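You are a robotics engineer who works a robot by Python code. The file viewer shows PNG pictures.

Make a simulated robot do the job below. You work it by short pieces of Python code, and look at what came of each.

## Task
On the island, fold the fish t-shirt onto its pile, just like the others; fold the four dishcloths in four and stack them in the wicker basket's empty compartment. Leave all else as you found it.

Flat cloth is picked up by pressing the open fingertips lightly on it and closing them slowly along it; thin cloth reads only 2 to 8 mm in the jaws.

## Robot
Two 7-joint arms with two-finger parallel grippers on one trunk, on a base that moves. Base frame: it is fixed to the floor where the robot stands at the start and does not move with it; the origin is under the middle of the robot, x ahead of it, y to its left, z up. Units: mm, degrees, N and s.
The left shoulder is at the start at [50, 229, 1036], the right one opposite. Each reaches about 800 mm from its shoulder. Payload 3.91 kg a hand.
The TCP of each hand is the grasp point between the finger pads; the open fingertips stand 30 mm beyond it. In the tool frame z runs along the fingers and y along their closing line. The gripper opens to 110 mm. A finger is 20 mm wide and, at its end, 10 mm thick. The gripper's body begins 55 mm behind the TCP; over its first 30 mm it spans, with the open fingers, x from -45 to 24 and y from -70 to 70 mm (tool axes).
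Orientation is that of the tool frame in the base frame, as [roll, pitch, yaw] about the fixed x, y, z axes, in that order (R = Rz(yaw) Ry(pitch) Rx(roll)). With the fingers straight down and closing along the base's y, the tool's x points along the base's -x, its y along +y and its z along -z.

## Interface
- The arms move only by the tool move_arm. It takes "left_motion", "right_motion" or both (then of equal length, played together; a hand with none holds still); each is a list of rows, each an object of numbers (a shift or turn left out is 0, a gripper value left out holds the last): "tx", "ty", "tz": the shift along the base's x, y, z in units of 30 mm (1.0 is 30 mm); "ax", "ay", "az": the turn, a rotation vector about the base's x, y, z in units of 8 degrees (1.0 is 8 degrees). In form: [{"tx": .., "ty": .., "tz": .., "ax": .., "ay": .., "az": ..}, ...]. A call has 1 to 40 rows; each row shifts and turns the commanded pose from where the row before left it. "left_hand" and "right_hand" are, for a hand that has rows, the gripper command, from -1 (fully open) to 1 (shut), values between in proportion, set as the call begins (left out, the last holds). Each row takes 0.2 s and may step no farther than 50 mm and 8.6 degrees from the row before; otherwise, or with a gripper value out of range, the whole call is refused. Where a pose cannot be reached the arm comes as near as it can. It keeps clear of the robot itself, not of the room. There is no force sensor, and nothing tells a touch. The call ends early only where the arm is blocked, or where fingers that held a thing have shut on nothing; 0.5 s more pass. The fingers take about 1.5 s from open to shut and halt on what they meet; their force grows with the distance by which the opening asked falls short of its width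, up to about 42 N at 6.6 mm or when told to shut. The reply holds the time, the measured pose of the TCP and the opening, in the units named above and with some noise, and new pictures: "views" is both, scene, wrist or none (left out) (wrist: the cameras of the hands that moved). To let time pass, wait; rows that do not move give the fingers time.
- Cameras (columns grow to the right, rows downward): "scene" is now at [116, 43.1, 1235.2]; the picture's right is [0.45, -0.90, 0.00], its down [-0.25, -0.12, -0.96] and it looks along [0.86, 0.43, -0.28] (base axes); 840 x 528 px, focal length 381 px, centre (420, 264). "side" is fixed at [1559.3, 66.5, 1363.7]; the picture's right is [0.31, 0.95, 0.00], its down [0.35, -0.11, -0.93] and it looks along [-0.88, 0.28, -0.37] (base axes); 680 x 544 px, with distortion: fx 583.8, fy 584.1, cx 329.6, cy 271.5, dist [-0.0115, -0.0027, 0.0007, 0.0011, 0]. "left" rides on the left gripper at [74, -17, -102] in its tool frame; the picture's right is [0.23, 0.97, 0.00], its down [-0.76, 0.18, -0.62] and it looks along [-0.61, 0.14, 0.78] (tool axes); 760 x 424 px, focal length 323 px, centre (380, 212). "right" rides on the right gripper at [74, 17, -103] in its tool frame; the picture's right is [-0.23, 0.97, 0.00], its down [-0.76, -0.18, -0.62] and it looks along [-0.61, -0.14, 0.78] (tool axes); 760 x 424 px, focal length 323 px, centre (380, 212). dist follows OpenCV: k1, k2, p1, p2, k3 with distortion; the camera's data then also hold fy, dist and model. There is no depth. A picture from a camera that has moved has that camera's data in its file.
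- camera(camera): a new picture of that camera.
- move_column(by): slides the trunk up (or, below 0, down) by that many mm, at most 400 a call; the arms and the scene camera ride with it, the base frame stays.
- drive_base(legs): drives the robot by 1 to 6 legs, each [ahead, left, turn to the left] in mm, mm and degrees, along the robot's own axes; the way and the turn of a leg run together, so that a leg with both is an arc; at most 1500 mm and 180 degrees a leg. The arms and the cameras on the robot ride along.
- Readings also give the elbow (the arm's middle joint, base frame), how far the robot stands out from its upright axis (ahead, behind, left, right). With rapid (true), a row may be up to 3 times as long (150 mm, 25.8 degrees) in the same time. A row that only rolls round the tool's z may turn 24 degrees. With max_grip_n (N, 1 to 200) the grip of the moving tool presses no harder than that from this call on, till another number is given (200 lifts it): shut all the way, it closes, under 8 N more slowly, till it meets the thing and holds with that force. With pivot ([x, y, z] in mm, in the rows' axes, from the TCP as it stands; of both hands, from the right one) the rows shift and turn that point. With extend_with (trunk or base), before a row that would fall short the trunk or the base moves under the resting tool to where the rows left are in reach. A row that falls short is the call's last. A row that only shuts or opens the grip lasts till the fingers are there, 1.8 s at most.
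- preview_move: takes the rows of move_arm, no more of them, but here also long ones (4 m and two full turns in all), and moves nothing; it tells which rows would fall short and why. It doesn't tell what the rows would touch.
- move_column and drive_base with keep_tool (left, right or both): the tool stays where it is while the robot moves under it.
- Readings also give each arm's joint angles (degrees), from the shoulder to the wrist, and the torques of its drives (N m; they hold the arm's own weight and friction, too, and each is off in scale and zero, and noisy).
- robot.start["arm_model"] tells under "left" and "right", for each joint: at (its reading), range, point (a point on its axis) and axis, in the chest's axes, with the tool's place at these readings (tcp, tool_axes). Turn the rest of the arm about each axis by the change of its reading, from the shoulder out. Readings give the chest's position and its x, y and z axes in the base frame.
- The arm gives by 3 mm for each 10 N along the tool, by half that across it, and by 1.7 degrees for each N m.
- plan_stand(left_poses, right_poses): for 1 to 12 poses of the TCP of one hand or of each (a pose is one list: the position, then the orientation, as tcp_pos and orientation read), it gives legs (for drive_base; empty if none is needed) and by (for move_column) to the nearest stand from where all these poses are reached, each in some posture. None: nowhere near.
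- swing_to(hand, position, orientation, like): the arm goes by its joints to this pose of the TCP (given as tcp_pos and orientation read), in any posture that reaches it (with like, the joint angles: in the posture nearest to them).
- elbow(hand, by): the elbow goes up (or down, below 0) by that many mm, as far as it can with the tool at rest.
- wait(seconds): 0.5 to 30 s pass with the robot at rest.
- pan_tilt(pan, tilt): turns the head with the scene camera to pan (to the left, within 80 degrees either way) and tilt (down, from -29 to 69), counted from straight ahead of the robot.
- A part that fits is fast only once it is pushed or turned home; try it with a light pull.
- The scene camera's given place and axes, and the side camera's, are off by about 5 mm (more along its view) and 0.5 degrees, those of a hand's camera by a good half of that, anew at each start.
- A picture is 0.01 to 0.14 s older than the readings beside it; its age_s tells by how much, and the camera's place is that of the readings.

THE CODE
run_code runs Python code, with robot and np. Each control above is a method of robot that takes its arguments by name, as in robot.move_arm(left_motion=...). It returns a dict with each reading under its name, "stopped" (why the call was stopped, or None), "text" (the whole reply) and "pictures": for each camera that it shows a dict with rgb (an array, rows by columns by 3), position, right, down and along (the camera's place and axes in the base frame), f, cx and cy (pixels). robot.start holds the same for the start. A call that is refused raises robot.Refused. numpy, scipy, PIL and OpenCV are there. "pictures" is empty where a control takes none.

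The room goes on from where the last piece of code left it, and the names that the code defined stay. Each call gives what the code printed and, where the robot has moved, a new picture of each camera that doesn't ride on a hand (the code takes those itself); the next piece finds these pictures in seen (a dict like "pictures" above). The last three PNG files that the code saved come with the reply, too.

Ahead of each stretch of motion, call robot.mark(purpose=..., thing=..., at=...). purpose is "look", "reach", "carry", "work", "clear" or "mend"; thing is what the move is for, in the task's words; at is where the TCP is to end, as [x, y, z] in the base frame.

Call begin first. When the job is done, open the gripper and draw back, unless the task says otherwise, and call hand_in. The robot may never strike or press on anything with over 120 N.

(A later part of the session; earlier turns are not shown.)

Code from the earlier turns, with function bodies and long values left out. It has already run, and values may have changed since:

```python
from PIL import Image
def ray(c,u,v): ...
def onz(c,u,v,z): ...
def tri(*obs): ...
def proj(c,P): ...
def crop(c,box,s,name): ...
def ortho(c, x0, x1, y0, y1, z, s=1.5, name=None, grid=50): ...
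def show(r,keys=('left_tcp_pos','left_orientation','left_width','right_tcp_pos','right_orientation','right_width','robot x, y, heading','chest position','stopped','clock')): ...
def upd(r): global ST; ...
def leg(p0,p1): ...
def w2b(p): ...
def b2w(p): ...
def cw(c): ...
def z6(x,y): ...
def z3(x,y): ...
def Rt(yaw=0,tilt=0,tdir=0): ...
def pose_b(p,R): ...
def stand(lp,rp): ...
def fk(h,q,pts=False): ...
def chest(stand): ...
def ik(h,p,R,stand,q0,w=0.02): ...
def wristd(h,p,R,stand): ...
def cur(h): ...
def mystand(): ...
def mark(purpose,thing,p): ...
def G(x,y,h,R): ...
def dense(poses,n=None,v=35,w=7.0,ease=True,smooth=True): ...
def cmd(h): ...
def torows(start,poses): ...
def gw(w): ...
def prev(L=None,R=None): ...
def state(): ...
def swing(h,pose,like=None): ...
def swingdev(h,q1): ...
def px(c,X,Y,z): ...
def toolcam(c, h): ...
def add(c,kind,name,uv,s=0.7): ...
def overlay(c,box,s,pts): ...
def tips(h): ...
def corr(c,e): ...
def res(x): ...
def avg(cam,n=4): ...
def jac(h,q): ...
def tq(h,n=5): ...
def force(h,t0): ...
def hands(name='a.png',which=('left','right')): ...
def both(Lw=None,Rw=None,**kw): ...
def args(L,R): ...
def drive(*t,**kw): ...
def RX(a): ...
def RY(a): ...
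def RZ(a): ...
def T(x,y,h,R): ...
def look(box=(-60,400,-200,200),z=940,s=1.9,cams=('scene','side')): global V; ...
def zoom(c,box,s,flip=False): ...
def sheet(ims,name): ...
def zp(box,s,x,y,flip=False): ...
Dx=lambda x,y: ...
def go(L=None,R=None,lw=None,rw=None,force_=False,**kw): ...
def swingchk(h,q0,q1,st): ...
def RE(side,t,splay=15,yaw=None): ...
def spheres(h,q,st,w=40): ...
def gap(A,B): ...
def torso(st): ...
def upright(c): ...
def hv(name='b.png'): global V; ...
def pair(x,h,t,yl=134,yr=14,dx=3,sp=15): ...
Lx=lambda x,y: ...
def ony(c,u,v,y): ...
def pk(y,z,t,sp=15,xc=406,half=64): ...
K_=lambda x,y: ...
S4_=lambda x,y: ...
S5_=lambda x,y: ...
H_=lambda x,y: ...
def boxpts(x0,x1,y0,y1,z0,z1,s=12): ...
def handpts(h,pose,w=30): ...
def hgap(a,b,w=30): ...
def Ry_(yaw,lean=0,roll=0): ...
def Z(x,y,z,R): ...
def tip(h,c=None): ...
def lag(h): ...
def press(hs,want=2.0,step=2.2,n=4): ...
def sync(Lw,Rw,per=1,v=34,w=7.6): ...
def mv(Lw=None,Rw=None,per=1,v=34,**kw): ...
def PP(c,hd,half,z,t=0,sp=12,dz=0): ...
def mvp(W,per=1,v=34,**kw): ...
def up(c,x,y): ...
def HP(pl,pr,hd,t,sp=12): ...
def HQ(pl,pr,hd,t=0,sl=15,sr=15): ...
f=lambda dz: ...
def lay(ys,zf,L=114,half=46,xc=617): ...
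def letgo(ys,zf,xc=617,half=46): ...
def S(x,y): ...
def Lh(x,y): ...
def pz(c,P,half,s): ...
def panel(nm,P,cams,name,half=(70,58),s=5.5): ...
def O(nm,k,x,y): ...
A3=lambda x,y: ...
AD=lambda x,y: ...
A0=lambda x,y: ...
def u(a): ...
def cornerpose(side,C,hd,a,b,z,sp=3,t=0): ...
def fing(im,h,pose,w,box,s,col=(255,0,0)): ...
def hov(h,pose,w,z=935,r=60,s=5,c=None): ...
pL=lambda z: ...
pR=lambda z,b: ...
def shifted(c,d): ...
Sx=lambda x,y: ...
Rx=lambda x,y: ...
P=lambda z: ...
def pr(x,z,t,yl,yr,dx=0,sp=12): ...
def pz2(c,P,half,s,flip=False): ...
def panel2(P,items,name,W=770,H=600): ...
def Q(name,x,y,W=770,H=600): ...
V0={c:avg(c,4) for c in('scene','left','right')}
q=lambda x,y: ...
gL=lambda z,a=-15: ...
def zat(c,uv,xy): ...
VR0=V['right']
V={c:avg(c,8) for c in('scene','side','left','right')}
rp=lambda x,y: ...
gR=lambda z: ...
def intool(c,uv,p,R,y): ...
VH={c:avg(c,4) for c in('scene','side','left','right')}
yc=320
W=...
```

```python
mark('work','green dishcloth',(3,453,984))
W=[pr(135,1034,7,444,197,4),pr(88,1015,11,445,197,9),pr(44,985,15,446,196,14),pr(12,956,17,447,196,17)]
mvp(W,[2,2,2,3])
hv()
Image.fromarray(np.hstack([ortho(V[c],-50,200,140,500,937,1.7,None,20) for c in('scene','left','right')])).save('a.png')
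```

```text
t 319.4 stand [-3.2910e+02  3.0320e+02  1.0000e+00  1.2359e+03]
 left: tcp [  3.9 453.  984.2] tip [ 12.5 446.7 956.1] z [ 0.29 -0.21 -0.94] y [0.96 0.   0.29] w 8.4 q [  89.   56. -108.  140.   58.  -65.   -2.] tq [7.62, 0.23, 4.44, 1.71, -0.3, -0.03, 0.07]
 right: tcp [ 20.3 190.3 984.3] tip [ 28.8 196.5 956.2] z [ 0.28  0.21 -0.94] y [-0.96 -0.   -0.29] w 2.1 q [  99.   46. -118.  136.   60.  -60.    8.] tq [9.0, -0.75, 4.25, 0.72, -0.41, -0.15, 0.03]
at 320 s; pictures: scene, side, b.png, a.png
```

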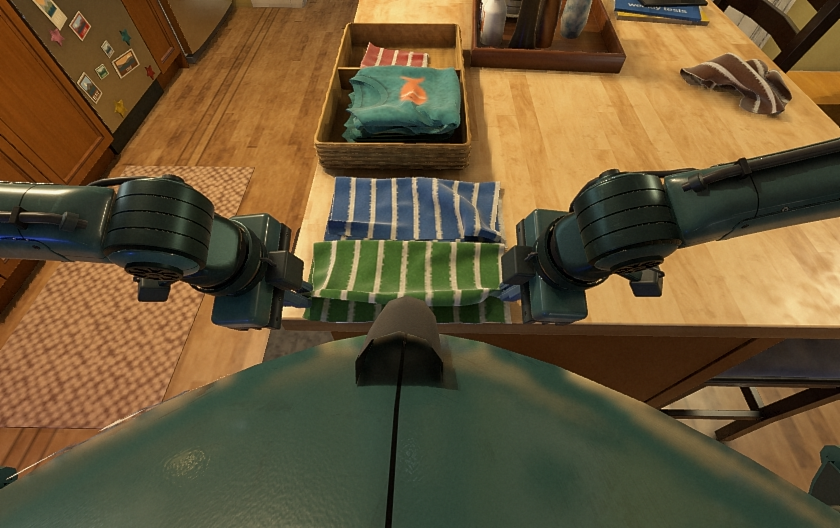

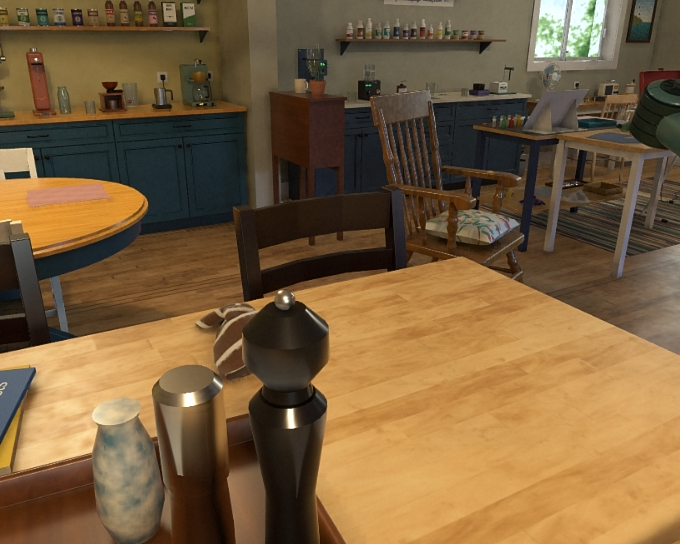

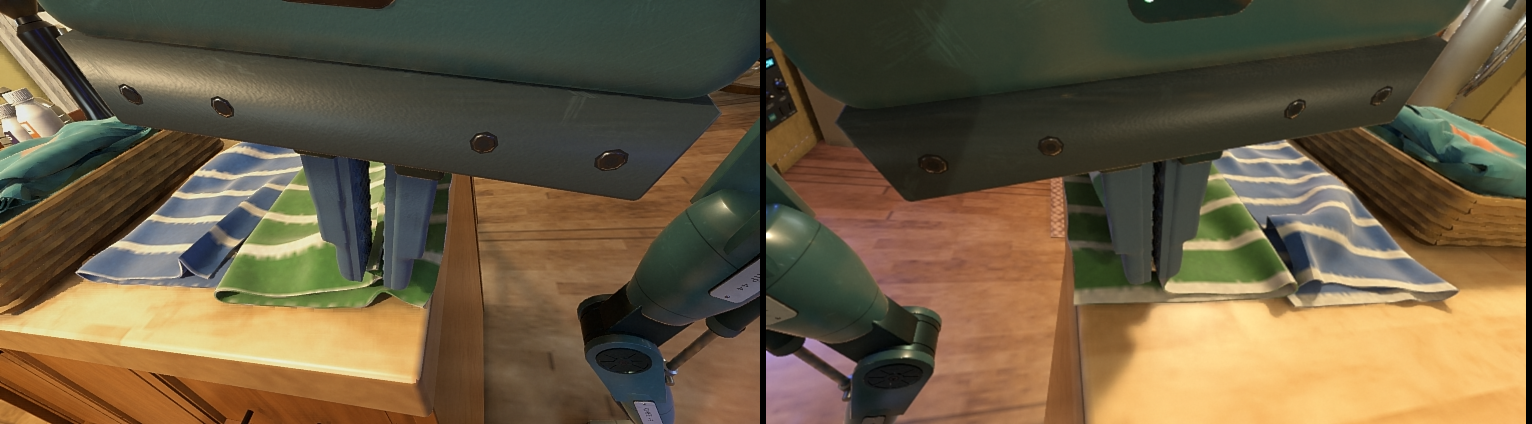

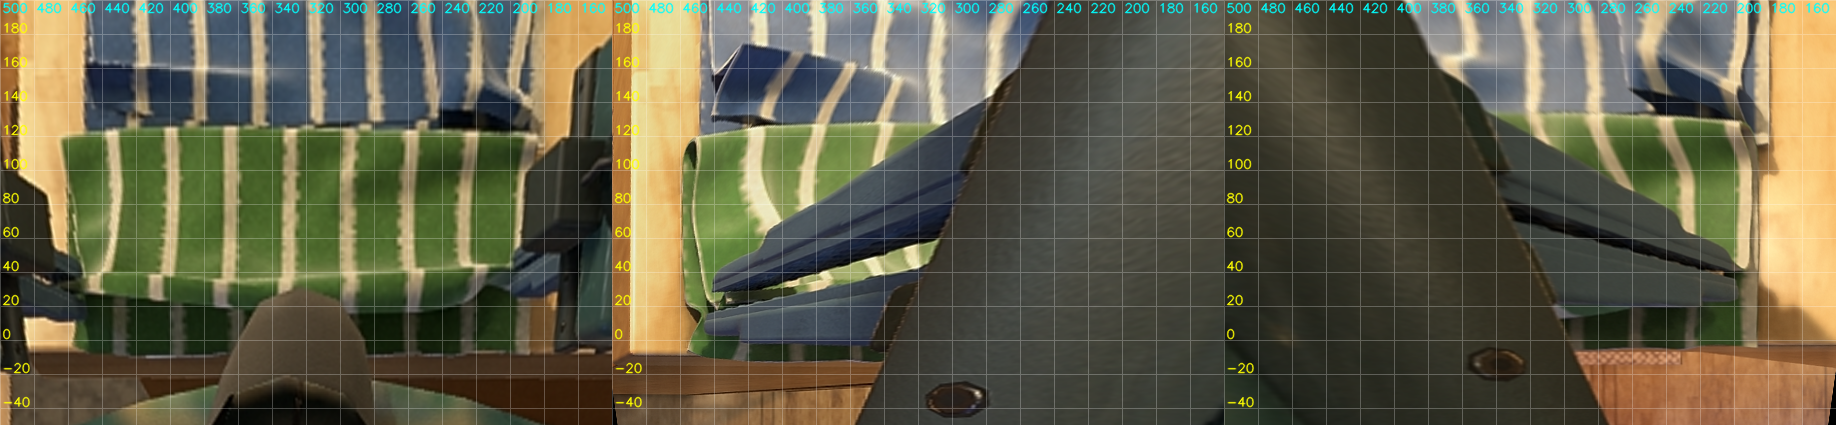

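```python
mark('clear','green dishcloth',(60,455,1090))
W=[pr(11,957,17,447,196,16),pr(6,964,16,448,194,15),pr(4,990,12,450,190,10),pr(60,1062,5,448,180,0)]
mvp(W,[2,2,2,3],lw=32,rw=32)
hv()
Image.fromarray(np.hstack([ortho(V[c],-50,280,140,500,938,1.7,None,20) for c in('scene','left','right')])).save('a.png')
```

```text
t 322.9 stand [-3.2910e+02  3.0310e+02  1.0000e+00  1.2357e+03]
 left: tcp [  56.9  454.1 1091.8] tip [  59.6  448.  1062.6] z [ 0.09 -0.2  -0.97] y [1.   0.   0.09] w 32.3 q [104.  52. -97. 123.  98. -76. -21.] tq [9.58, -0.44, 6.02, -0.63, -0.01, 0.19, 0.02]
 right: tcp [  56.9  173.1 1090.1] tip [  59.4  179.4 1060.9] z [ 0.09  0.21 -0.97] y [-1.    0.   -0.09] w 32.1 q [ 113.   49. -108.  124.  101.  -69.  -18.] tq [9.96, -0.75, 5.21, -1.24, -0.13, 0.19, -0.07]
at 323 s; pictures: scene, side, b.png, a.png
```

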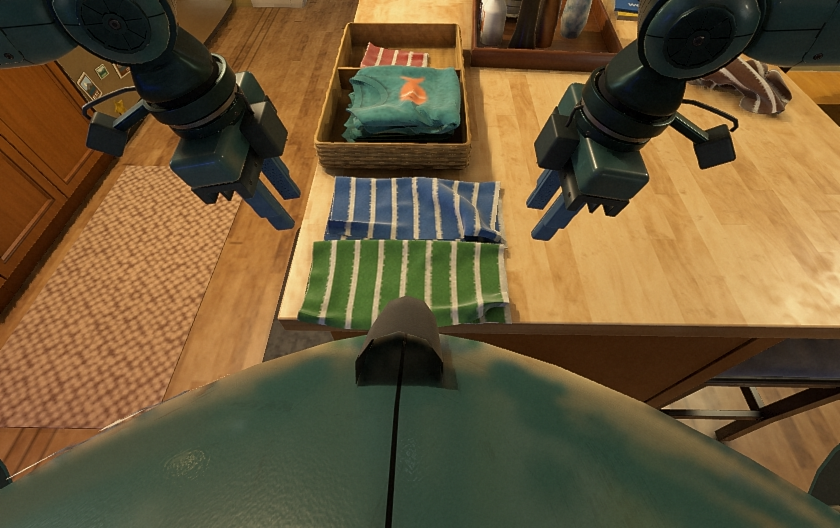

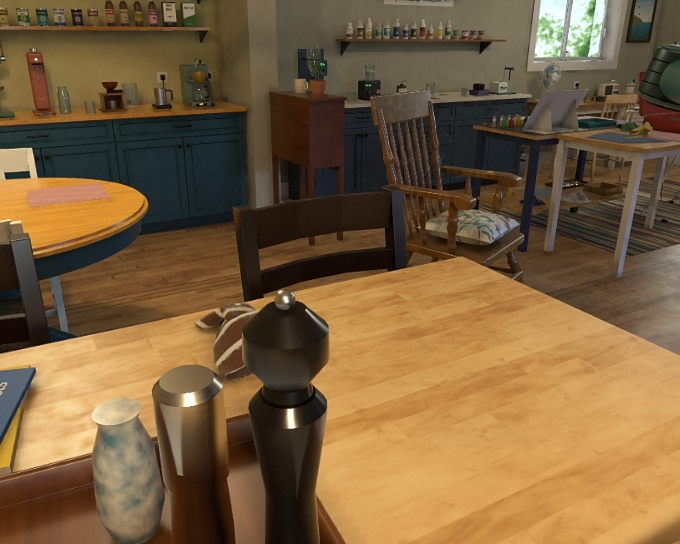

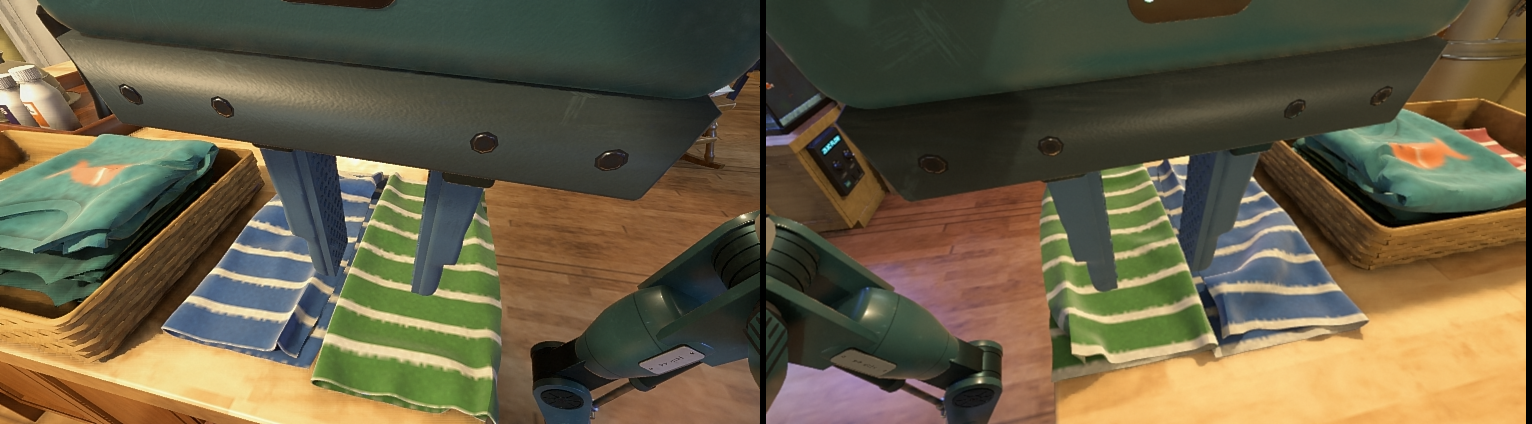

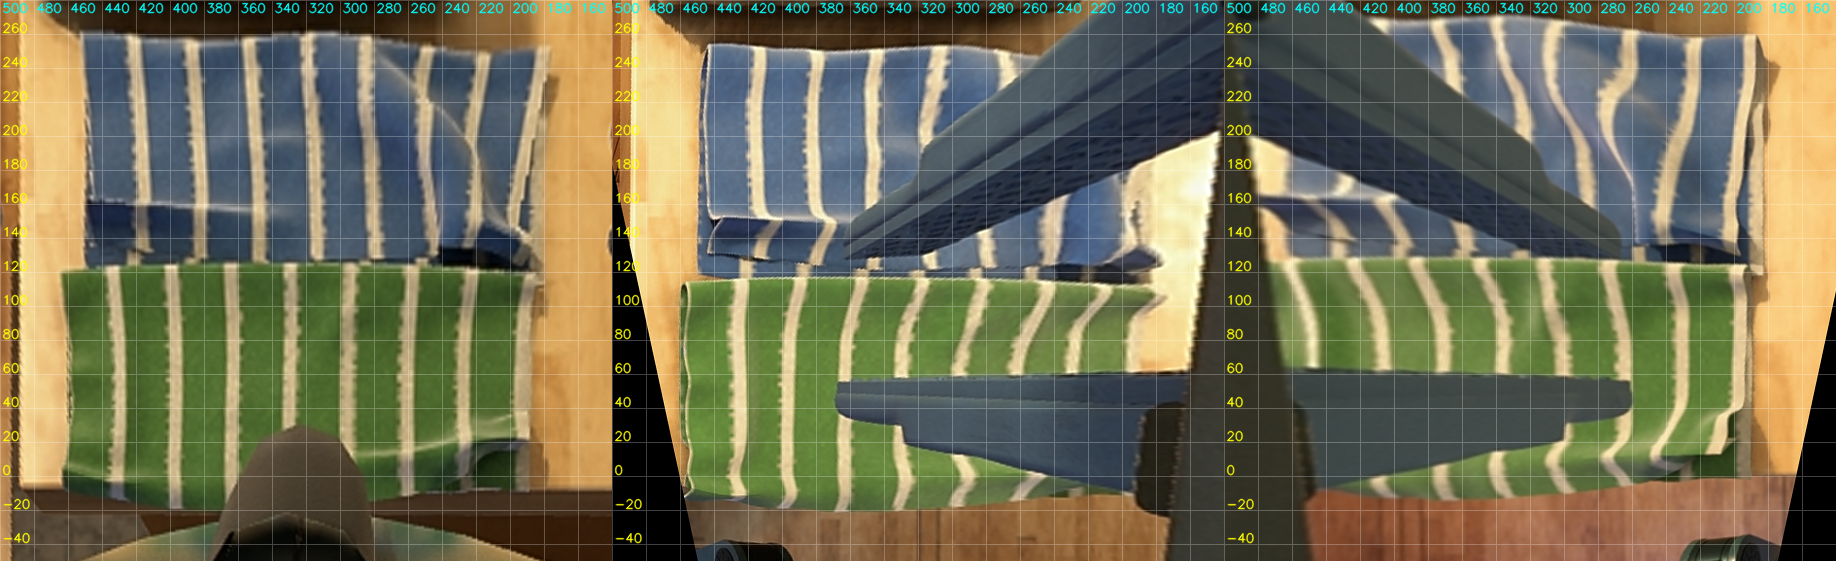

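```python
nL=lambda z,sp=0:cornerpose('left',(482,-328),-40,18,10,z,sp)
for st in[(-312,y,h,1235) for y in(-300,-340,-380) for h in(-50,-58,-66)]: print(st,wristd('left',*nL(936),st),wristd('left',*nL(936,-8),st))
panel2((490,-345,940),[(VH['left'],50,True),(VR0,60,True),(VH['right'],35,True),(V0['scene'],32,False)],'c.png')
```

```text
(-312, -300, -50, 1235) 619 607
(-312, -300, -58, 1235) 599 586
(-312, -300, -66, 1235) 585 570
(-312, -340, -50, 1235) 610 596
(-312, -340, -58, 1235) 592 577
(-312, -340, -66, 1235) 580 564
(-312, -380, -50, 1235) 604 588
(-312, -380, -58, 1235) 588 571
(-312, -380, -66, 1235) 577 559
at 323 s; pictures: c.png
```

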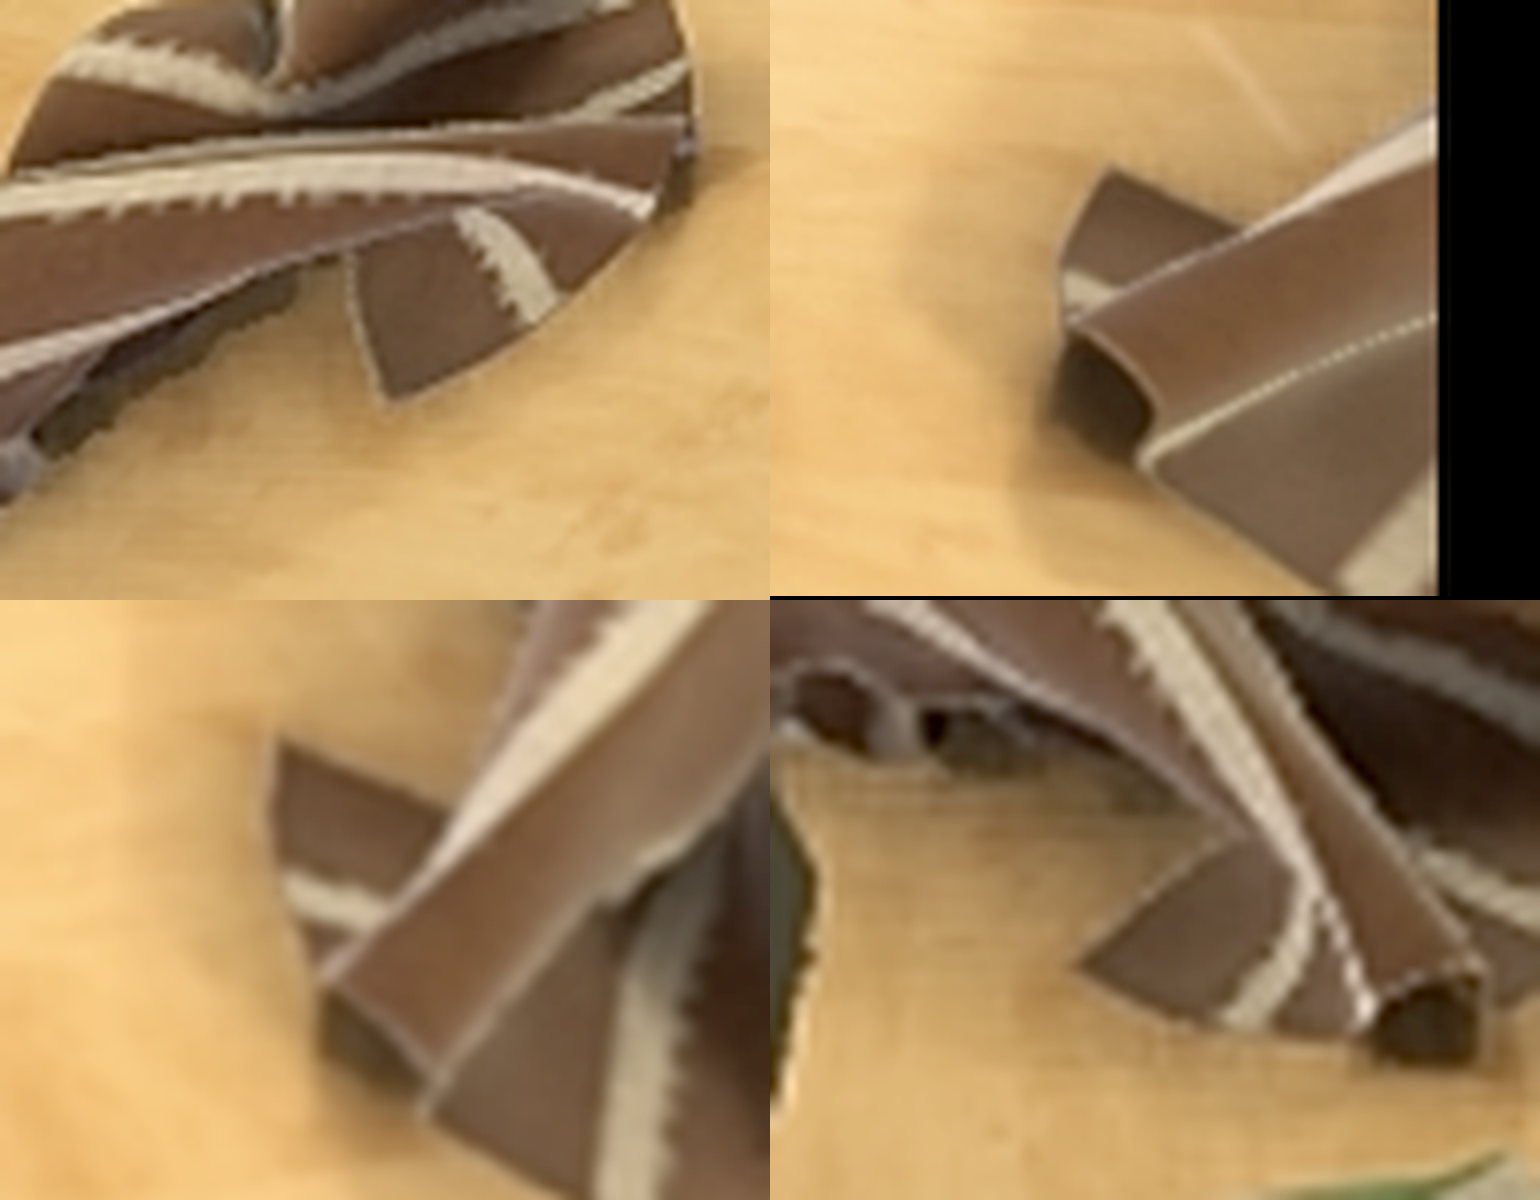

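```python
mark('reach','brown dishcloth',(489,-347,1025))
drive((-311,-340,0),(-311,-340,-60));state()
Lw=[Z(230,-470,1070,RZ(-52)@RE('left',3,7)),Z(400,-375,1050,RZ(-44)@RE('left',0,2)),nL(995,-2)]
L_,_=sync(Lw,None,[5,5,4],v=42);prev(L_)
```

```text
stand (np.float64(-308.7), np.float64(-337.4), -60.9, np.float64(1235.7)) None None
 left: tcp [   7.1 -605.9 1091.6] tip [   3.  -611.1 1062.3] z [-0.14 -0.17 -0.98] y [ 0.47 -0.88  0.09] w 32.3 q [104.  52. -97. 123.  98. -76. -21.] tq [9.76, -0.62, 5.84, -0.52, -0.01, 0.25, 0.02]
 right: tcp [-239.4 -739.2 1090.4] tip [-232.6 -738.5 1061.2] z [ 0.23  0.02 -0.97] y [-0.47  0.88 -0.09] w 32.1 q [ 113.   49. -108.  123.  101.  -69.  -18.] tq [10.39, -1.81, 5.48, -1.78, -0.11, 0.06, -0.04]
PREVIEW every row is in reach
at 332 s; pictures: scene, side
```

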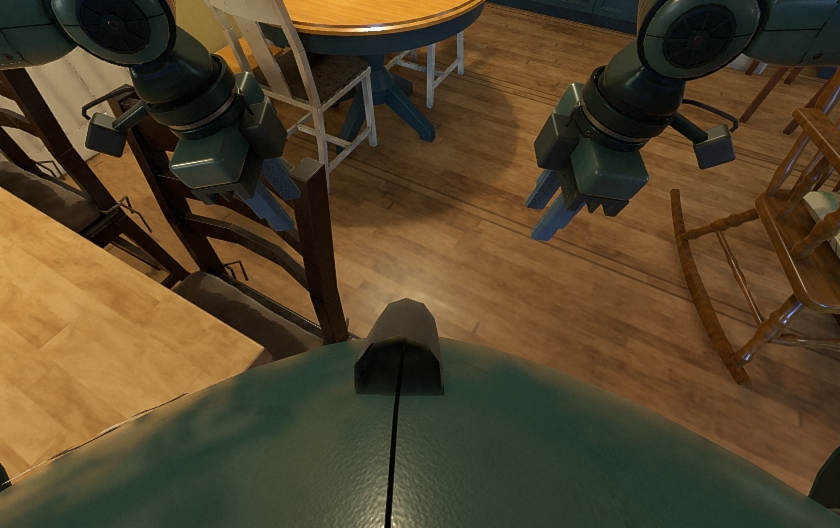

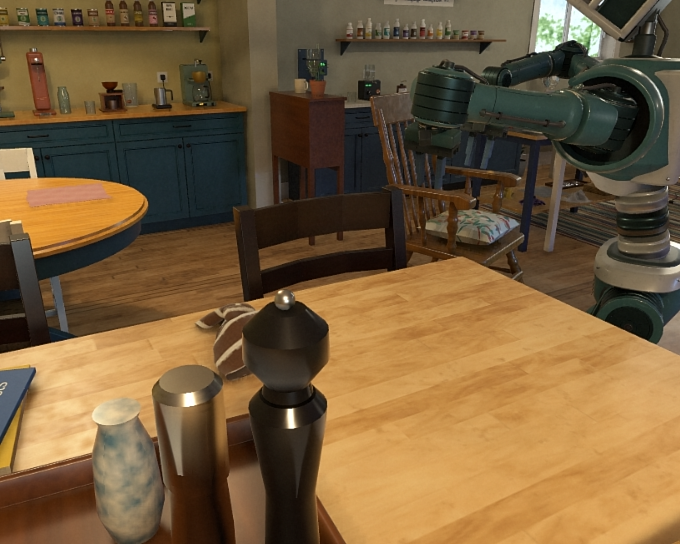

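```python
go(L_,lw=26)
V={c:avg(c,4) for c in('side','left')}
sheet([hov('left',nL(936,-2),26,z=936,r=70,s=4.5),upright(V['left'])],'a.png')
```

```text
t 335.4 stand [-308.7 -337.7  -60.9 1236.6]
 left: tcp [ 489.3 -348.1 1024.6] tip [ 490.  -347.3  994.6] z [ 0.02  0.03 -1.  ] y [ 0.77 -0.64  0.  ] w 26.2 q [  94.   75. -102.   47.   94.  -84.  -98.] tq [7.76, -0.7, 4.56, -0.17, -0.12, 0.07, 0.06]
 right: tcp [-239.6 -739.4 1090.4] tip [-232.8 -738.6 1061.2] z [ 0.23  0.02 -0.97] y [-0.47  0.88 -0.09] w 32.1 q [ 112.   49. -108.  123.  101.  -69.  -18.] tq [10.21, -1.39, 5.64, -1.7, -0.08, 0.13, -0.09]
at 335 s; pictures: scene, side, a.png
```

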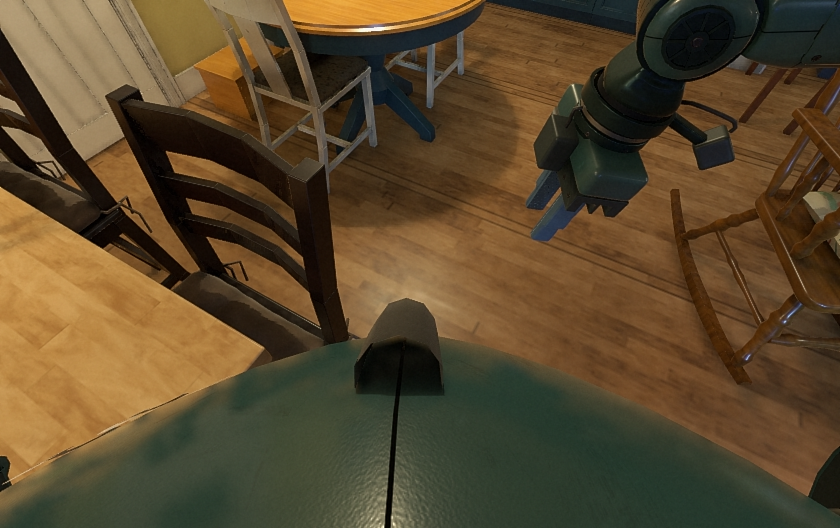

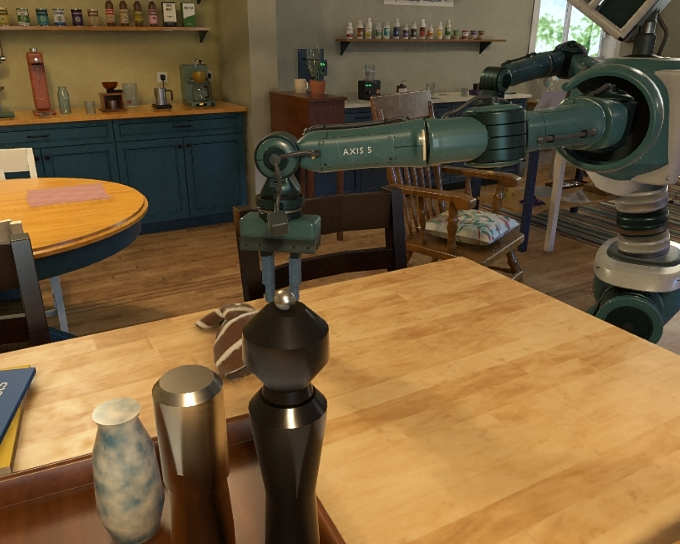

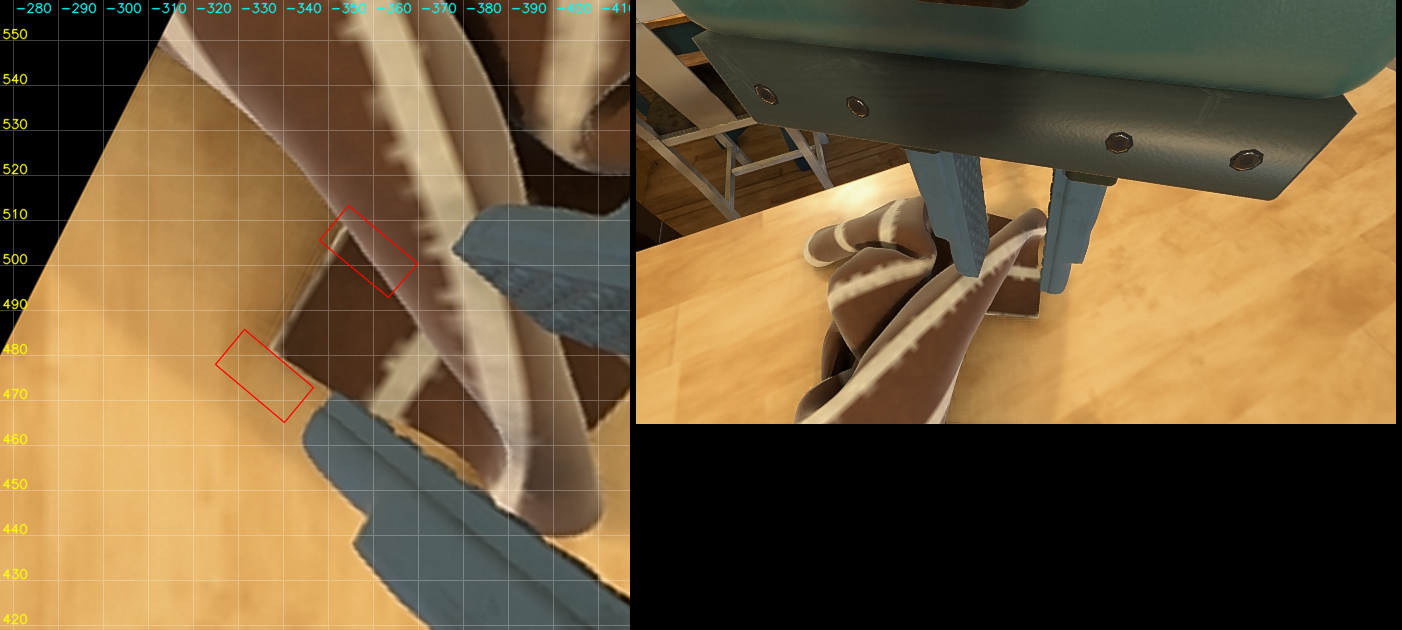

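```python
nL=lambda z,a,b=6:cornerpose('left',(481,-337.5),-30,a,b,z,-3)
mark('reach','brown dishcloth',(492,-352,967))
mv([nL(965,-2),nL(944,-3),nL(938.5,5),nL(938,17)],None,[3,2,1,2],lw=25)
V={c:avg(c,4) for c in('side','left')}
sheet([hov('left',nL(936,17),25,z=936,r=60,s=5),zoom(V['left'],(260,170,500,350),3.5,True)],'a.png')
```

```text
t 338.0 stand [-308.8 -337.5  -60.9 1236.6]
 left: tcp [ 492.3 -351.7  968.2] tip [ 493.1 -350.4  938.2] z [ 0.03  0.05 -1.  ] y [ 0.86 -0.5  -0.  ] w 26.2 q [  85.   71. -103.   42.   99.  -77.  -90.] tq [7.7, 1.8, 4.05, -1.23, 0.03, 0.01, -0.02]
 right: tcp [-239.6 -739.3 1090.4] tip [-232.8 -738.5 1061.2] z [ 0.23  0.02 -0.97] y [-0.47  0.88 -0.09] w 32.1 q [ 112.   49. -108.  123.  101.  -69.  -18.] tq [10.14, -1.2, 5.73, -1.46, -0.1, 0.16, -0.06]
at 338 s; pictures: scene, side, a.png
```

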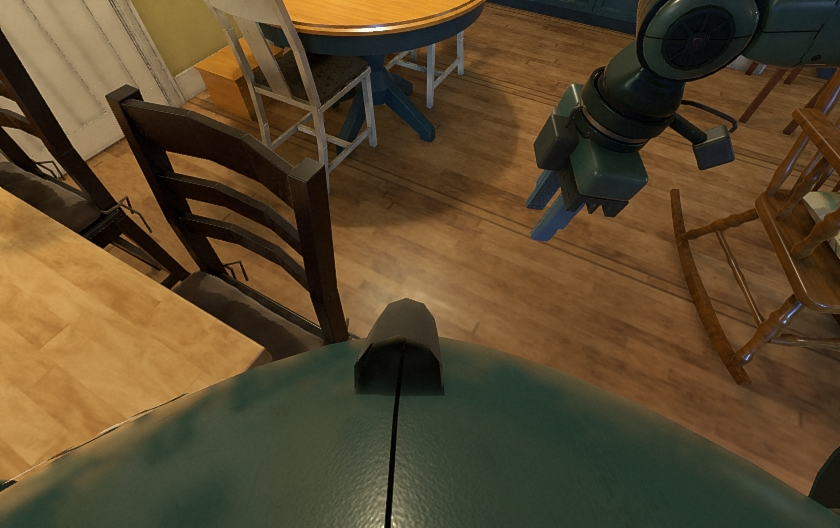

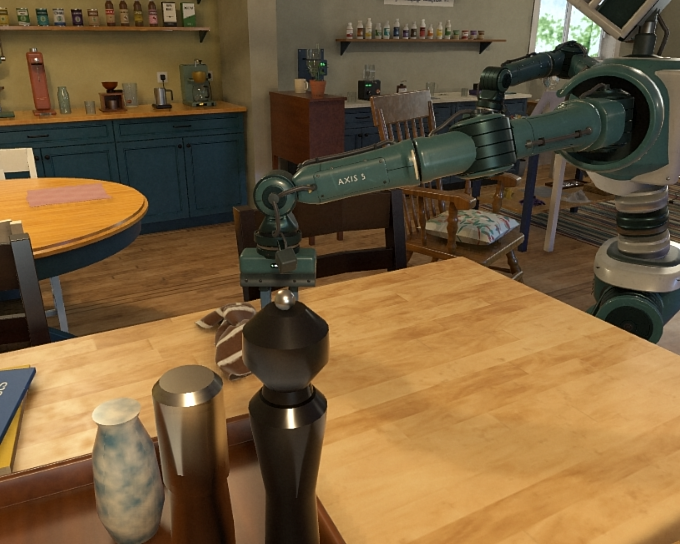

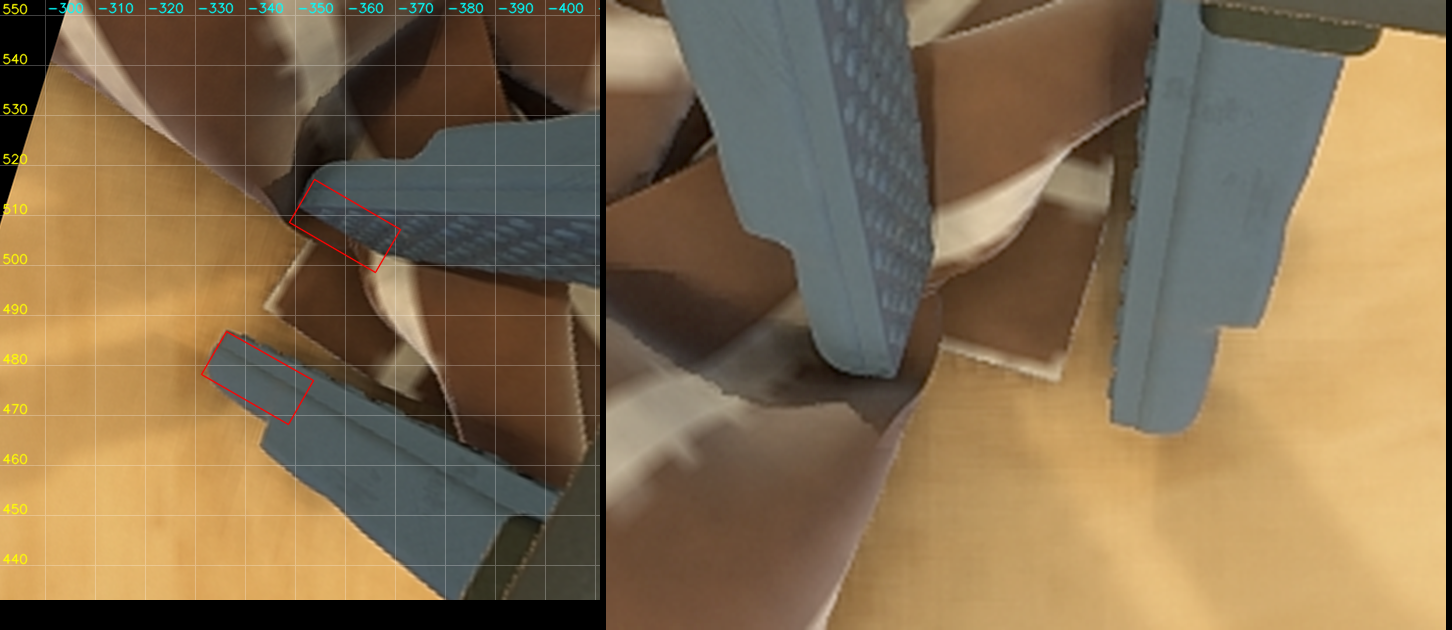

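```python
VN0=V['left']
mark('mend','brown dishcloth',(478,-338,1010))
mv([nL(958,20),nL(984,10),nL(985,-4)],None,[2,2,2])
V={c:avg(c,4) for c in('side','left')}
sheet([hov('left',nL(936,17),25,z=936,r=70,s=4.5),zoom(V['left'],(200,170,500,424),3,True)],'a.png')
```

```text
t 339.7 stand [-308.8 -337.5  -60.9 1236.6]
 left: tcp [ 474.3 -341.4 1015.8] tip [ 475.1 -340.1  985.8] z [ 0.03  0.04 -1.  ] y [ 0.86 -0.5  -0.  ] w 26.2 q [  92.   79. -100.   55.   92.  -84.  -84.] tq [6.65, -1.15, 5.16, -0.35, 0.03, -0.12, 0.0]
 right: tcp [-239.7 -739.3 1090.4] tip [-232.9 -738.5 1061.2] z [ 0.23  0.02 -0.97] y [-0.47  0.88 -0.09] w 32.1 q [ 112.   49. -108.  123.  101.  -69.  -18.] tq [10.22, -1.09, 5.46, -1.45, -0.17, 0.14, -0.02]
at 340 s; pictures: scene, side, a.png
```

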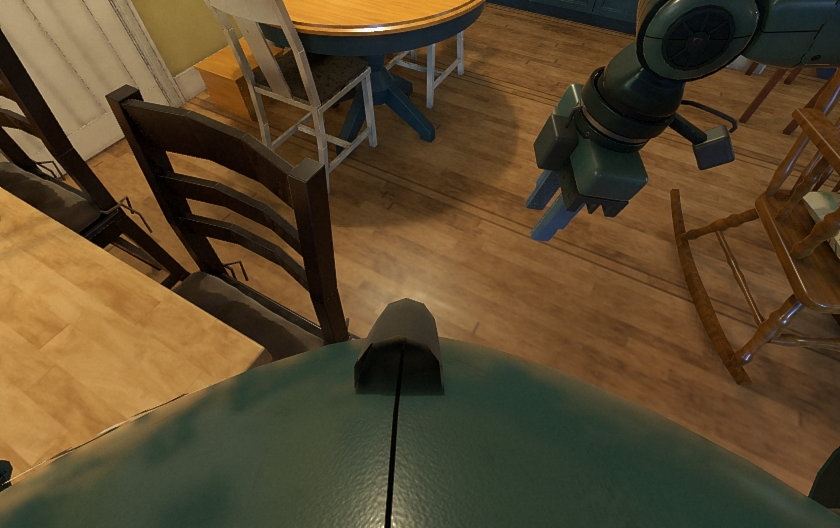

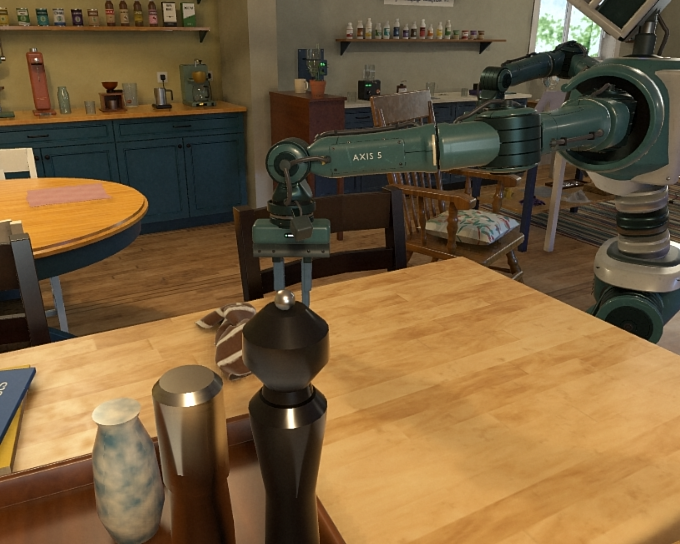

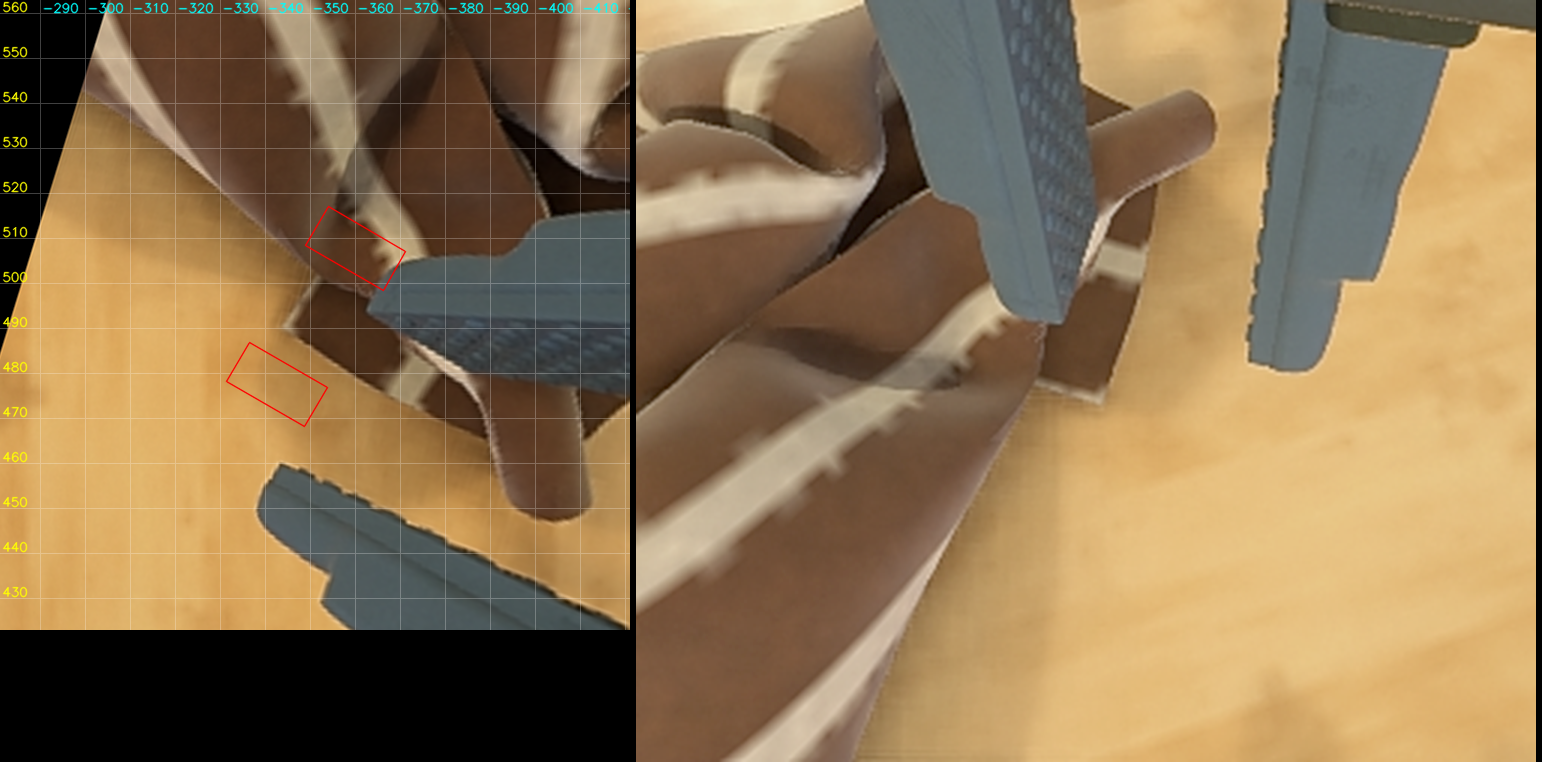

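```python
C=(490,-344)
nD=lambda z,a,t=-3:cornerpose('left',C,-31,a,10,z,-1,t)
# inner finger covers a+13 .. a+23
mark('mend','brown dishcloth',(445,-330,965))
mv([nD(955,-17),nD(940,-15),nD(934,-14.5)],None,[2,1,2])
press(['left'],1.5,1.8)
V={c:avg(c,2) for c in('left',)}
im1=zoom(V['left'],(260,170,500,350),3.2,True)
z0=tip('left',cmd('left'))[2]
mv([nD(z0,-32),nD(z0,-52)],None,[2,3])
V={c:avg(c,3) for c in('side','left')}
sheet([im1,zoom(V['left'],(200,150,460,350),3.2,True)],'a.png')
```

```text
t 341.1 stand [-308.8 -337.4  -60.9 1236.6]
 left: tcp [ 473.6 -345.5  964.6] tip [ 472.5 -344.3  934.6] z [-0.04  0.04 -1.  ] y [ 0.85 -0.52 -0.05] w 26.2 q [  87.   74. -107.   46.  102.  -78.  -90.] tq [7.64, 0.59, 4.06, -1.04, -0.01, -0.08, 0.01]
 right: tcp [-239.6 -739.3 1090.5] tip [-232.8 -738.6 1061.3] z [ 0.23  0.02 -0.97] y [-0.47  0.88 -0.09] w 32.1 q [ 112.   49. -108.  123.  101.  -69.  -18.] tq [10.25, -1.29, 5.52, -1.37, -0.13, 0.13, -0.03]
press {'left': (2.6, np.float64(933.0))}
   left off by [ 0.8 -1.2  3.1]
t 343.4 stand [-309.4 -337.3  -60.9 1236.6]
 left: tcp [ 442.2 -328.2  963.5] tip [ 441.3 -327.2  933.5] z [-0.03  0.03 -1.  ] y [ 0.86 -0.52 -0.04] w 26.5 q [  88.   83. -106.   62.   98.  -77.  -82.] tq [4.14, 0.72, 3.07, -0.13, 0.06, -0.52, 0.02]
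 right: tcp [-240.4 -739.6 1090.2] tip [-233.6 -738.9 1061. ] z [ 0.23  0.02 -0.97] y [-0.47  0.88 -0.09] w 32.1 q [ 112.   49. -108.  123.  101.  -69.  -18.] tq [10.37, -1.3, 5.4, -1.46, -0.11, 0.16, -0.03]
at 343 s; pictures: scene, side, a.png
```

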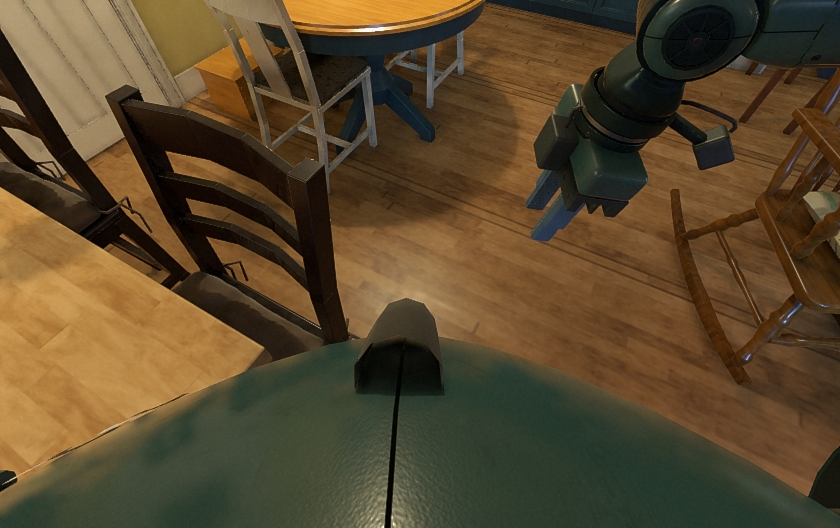

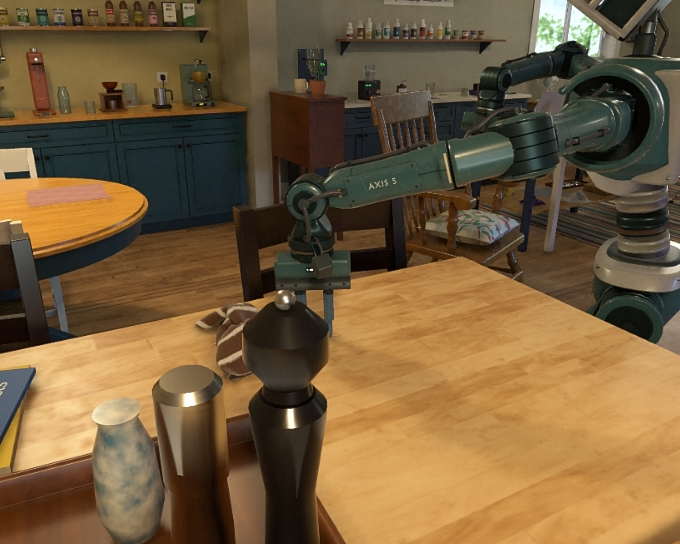

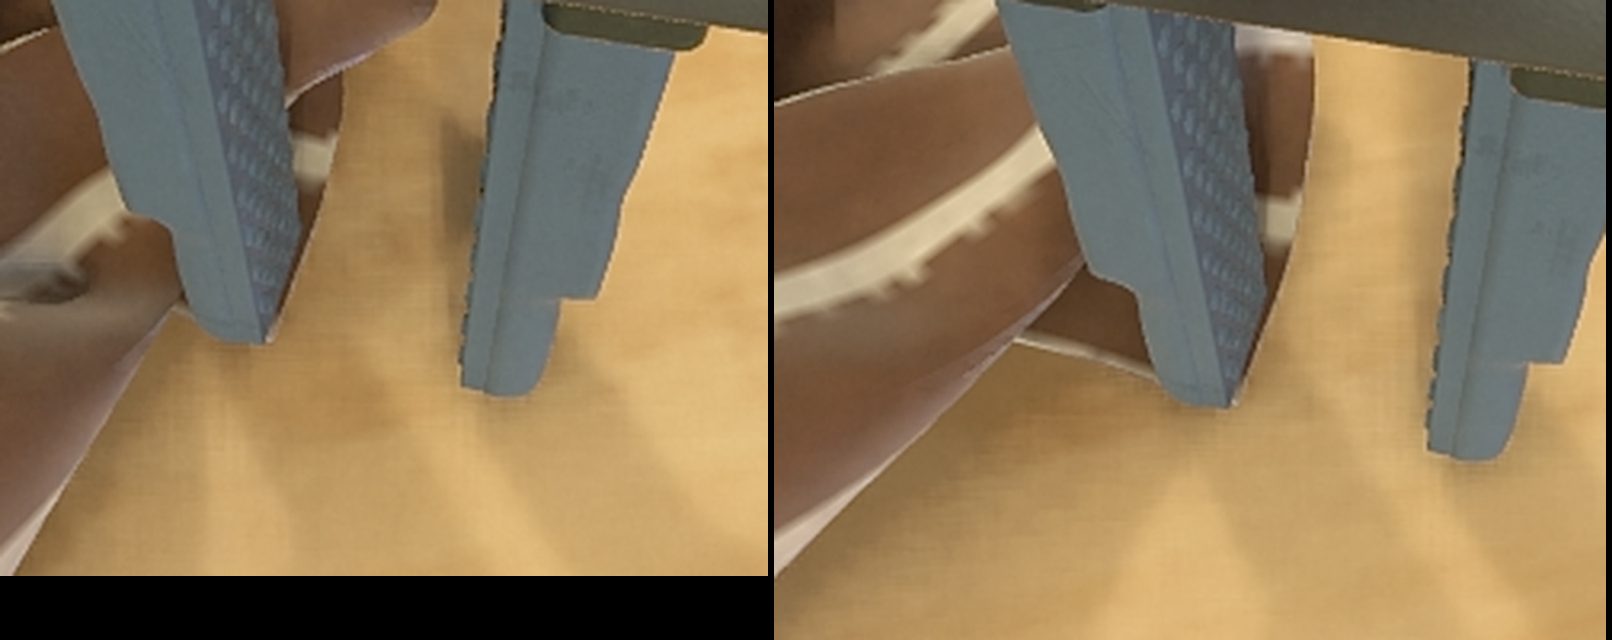

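```python
mark('mend','brown dishcloth',(415,-312,975))
mv([nD(z0+.5,-75),nD(z0+.5,-98)],None,[2,2])
mv([nD(940,-98,-2),nD(948,-90,0)],None,[1,2])
V={c:avg(c,3) for c in('side','left')}
sheet([hov('left',nD(936,-66,0),26,z=936,r=60,s=5),zoom(V['left'],(200,150,460,350),3.2,True)],'a.png')
```

```text
left off by [ 0.9 -0.8  2.8]
t 344.6 stand [-309.3 -337.3  -60.9 1236.6]
 left: tcp [ 402.9 -304.2  963.7] tip [ 402.1 -303.2  933.7] z [-0.03  0.03 -1.  ] y [ 0.86 -0.52 -0.04] w 26.5 q [  88.   93. -104.   77.   93.  -77.  -76.] tq [2.22, 0.62, 3.88, 0.13, 0.16, -0.55, 0.0]
 right: tcp [-240.3 -739.5 1090.3] tip [-233.5 -738.8 1061.1] z [ 0.23  0.02 -0.97] y [-0.47  0.88 -0.09] w 32.1 q [ 112.   49. -108.  123.  101.  -69.  -18.] tq [10.54, -1.14, 5.27, -1.7, -0.11, 0.14, -0.02]
t 345.5 stand [-308.9 -337.3  -60.9 1236.6]
 left: tcp [ 407.7 -306.   977.6] tip [ 407.9 -305.5  947.6] z [ 0.01  0.02 -1.  ] y [ 0.86 -0.52 -0.  ] w 26.2 q [  89.   94. -102.   79.   92.  -78.  -76.] tq [4.59, -0.27, 5.92, -0.26, -0.04, 0.03, 0.0]
 right: tcp [-239.7 -739.5 1090.4] tip [-232.9 -738.8 1061.2] z [ 0.23  0.02 -0.97] y [-0.47  0.88 -0.09] w 32.1 q [ 112.   49. -108.  123.  101.  -69.  -18.] tq [10.2, -1.23, 5.5, -1.65, -0.13, 0.13, 0.0]
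at 346 s; pictures: scene, side, a.png
```

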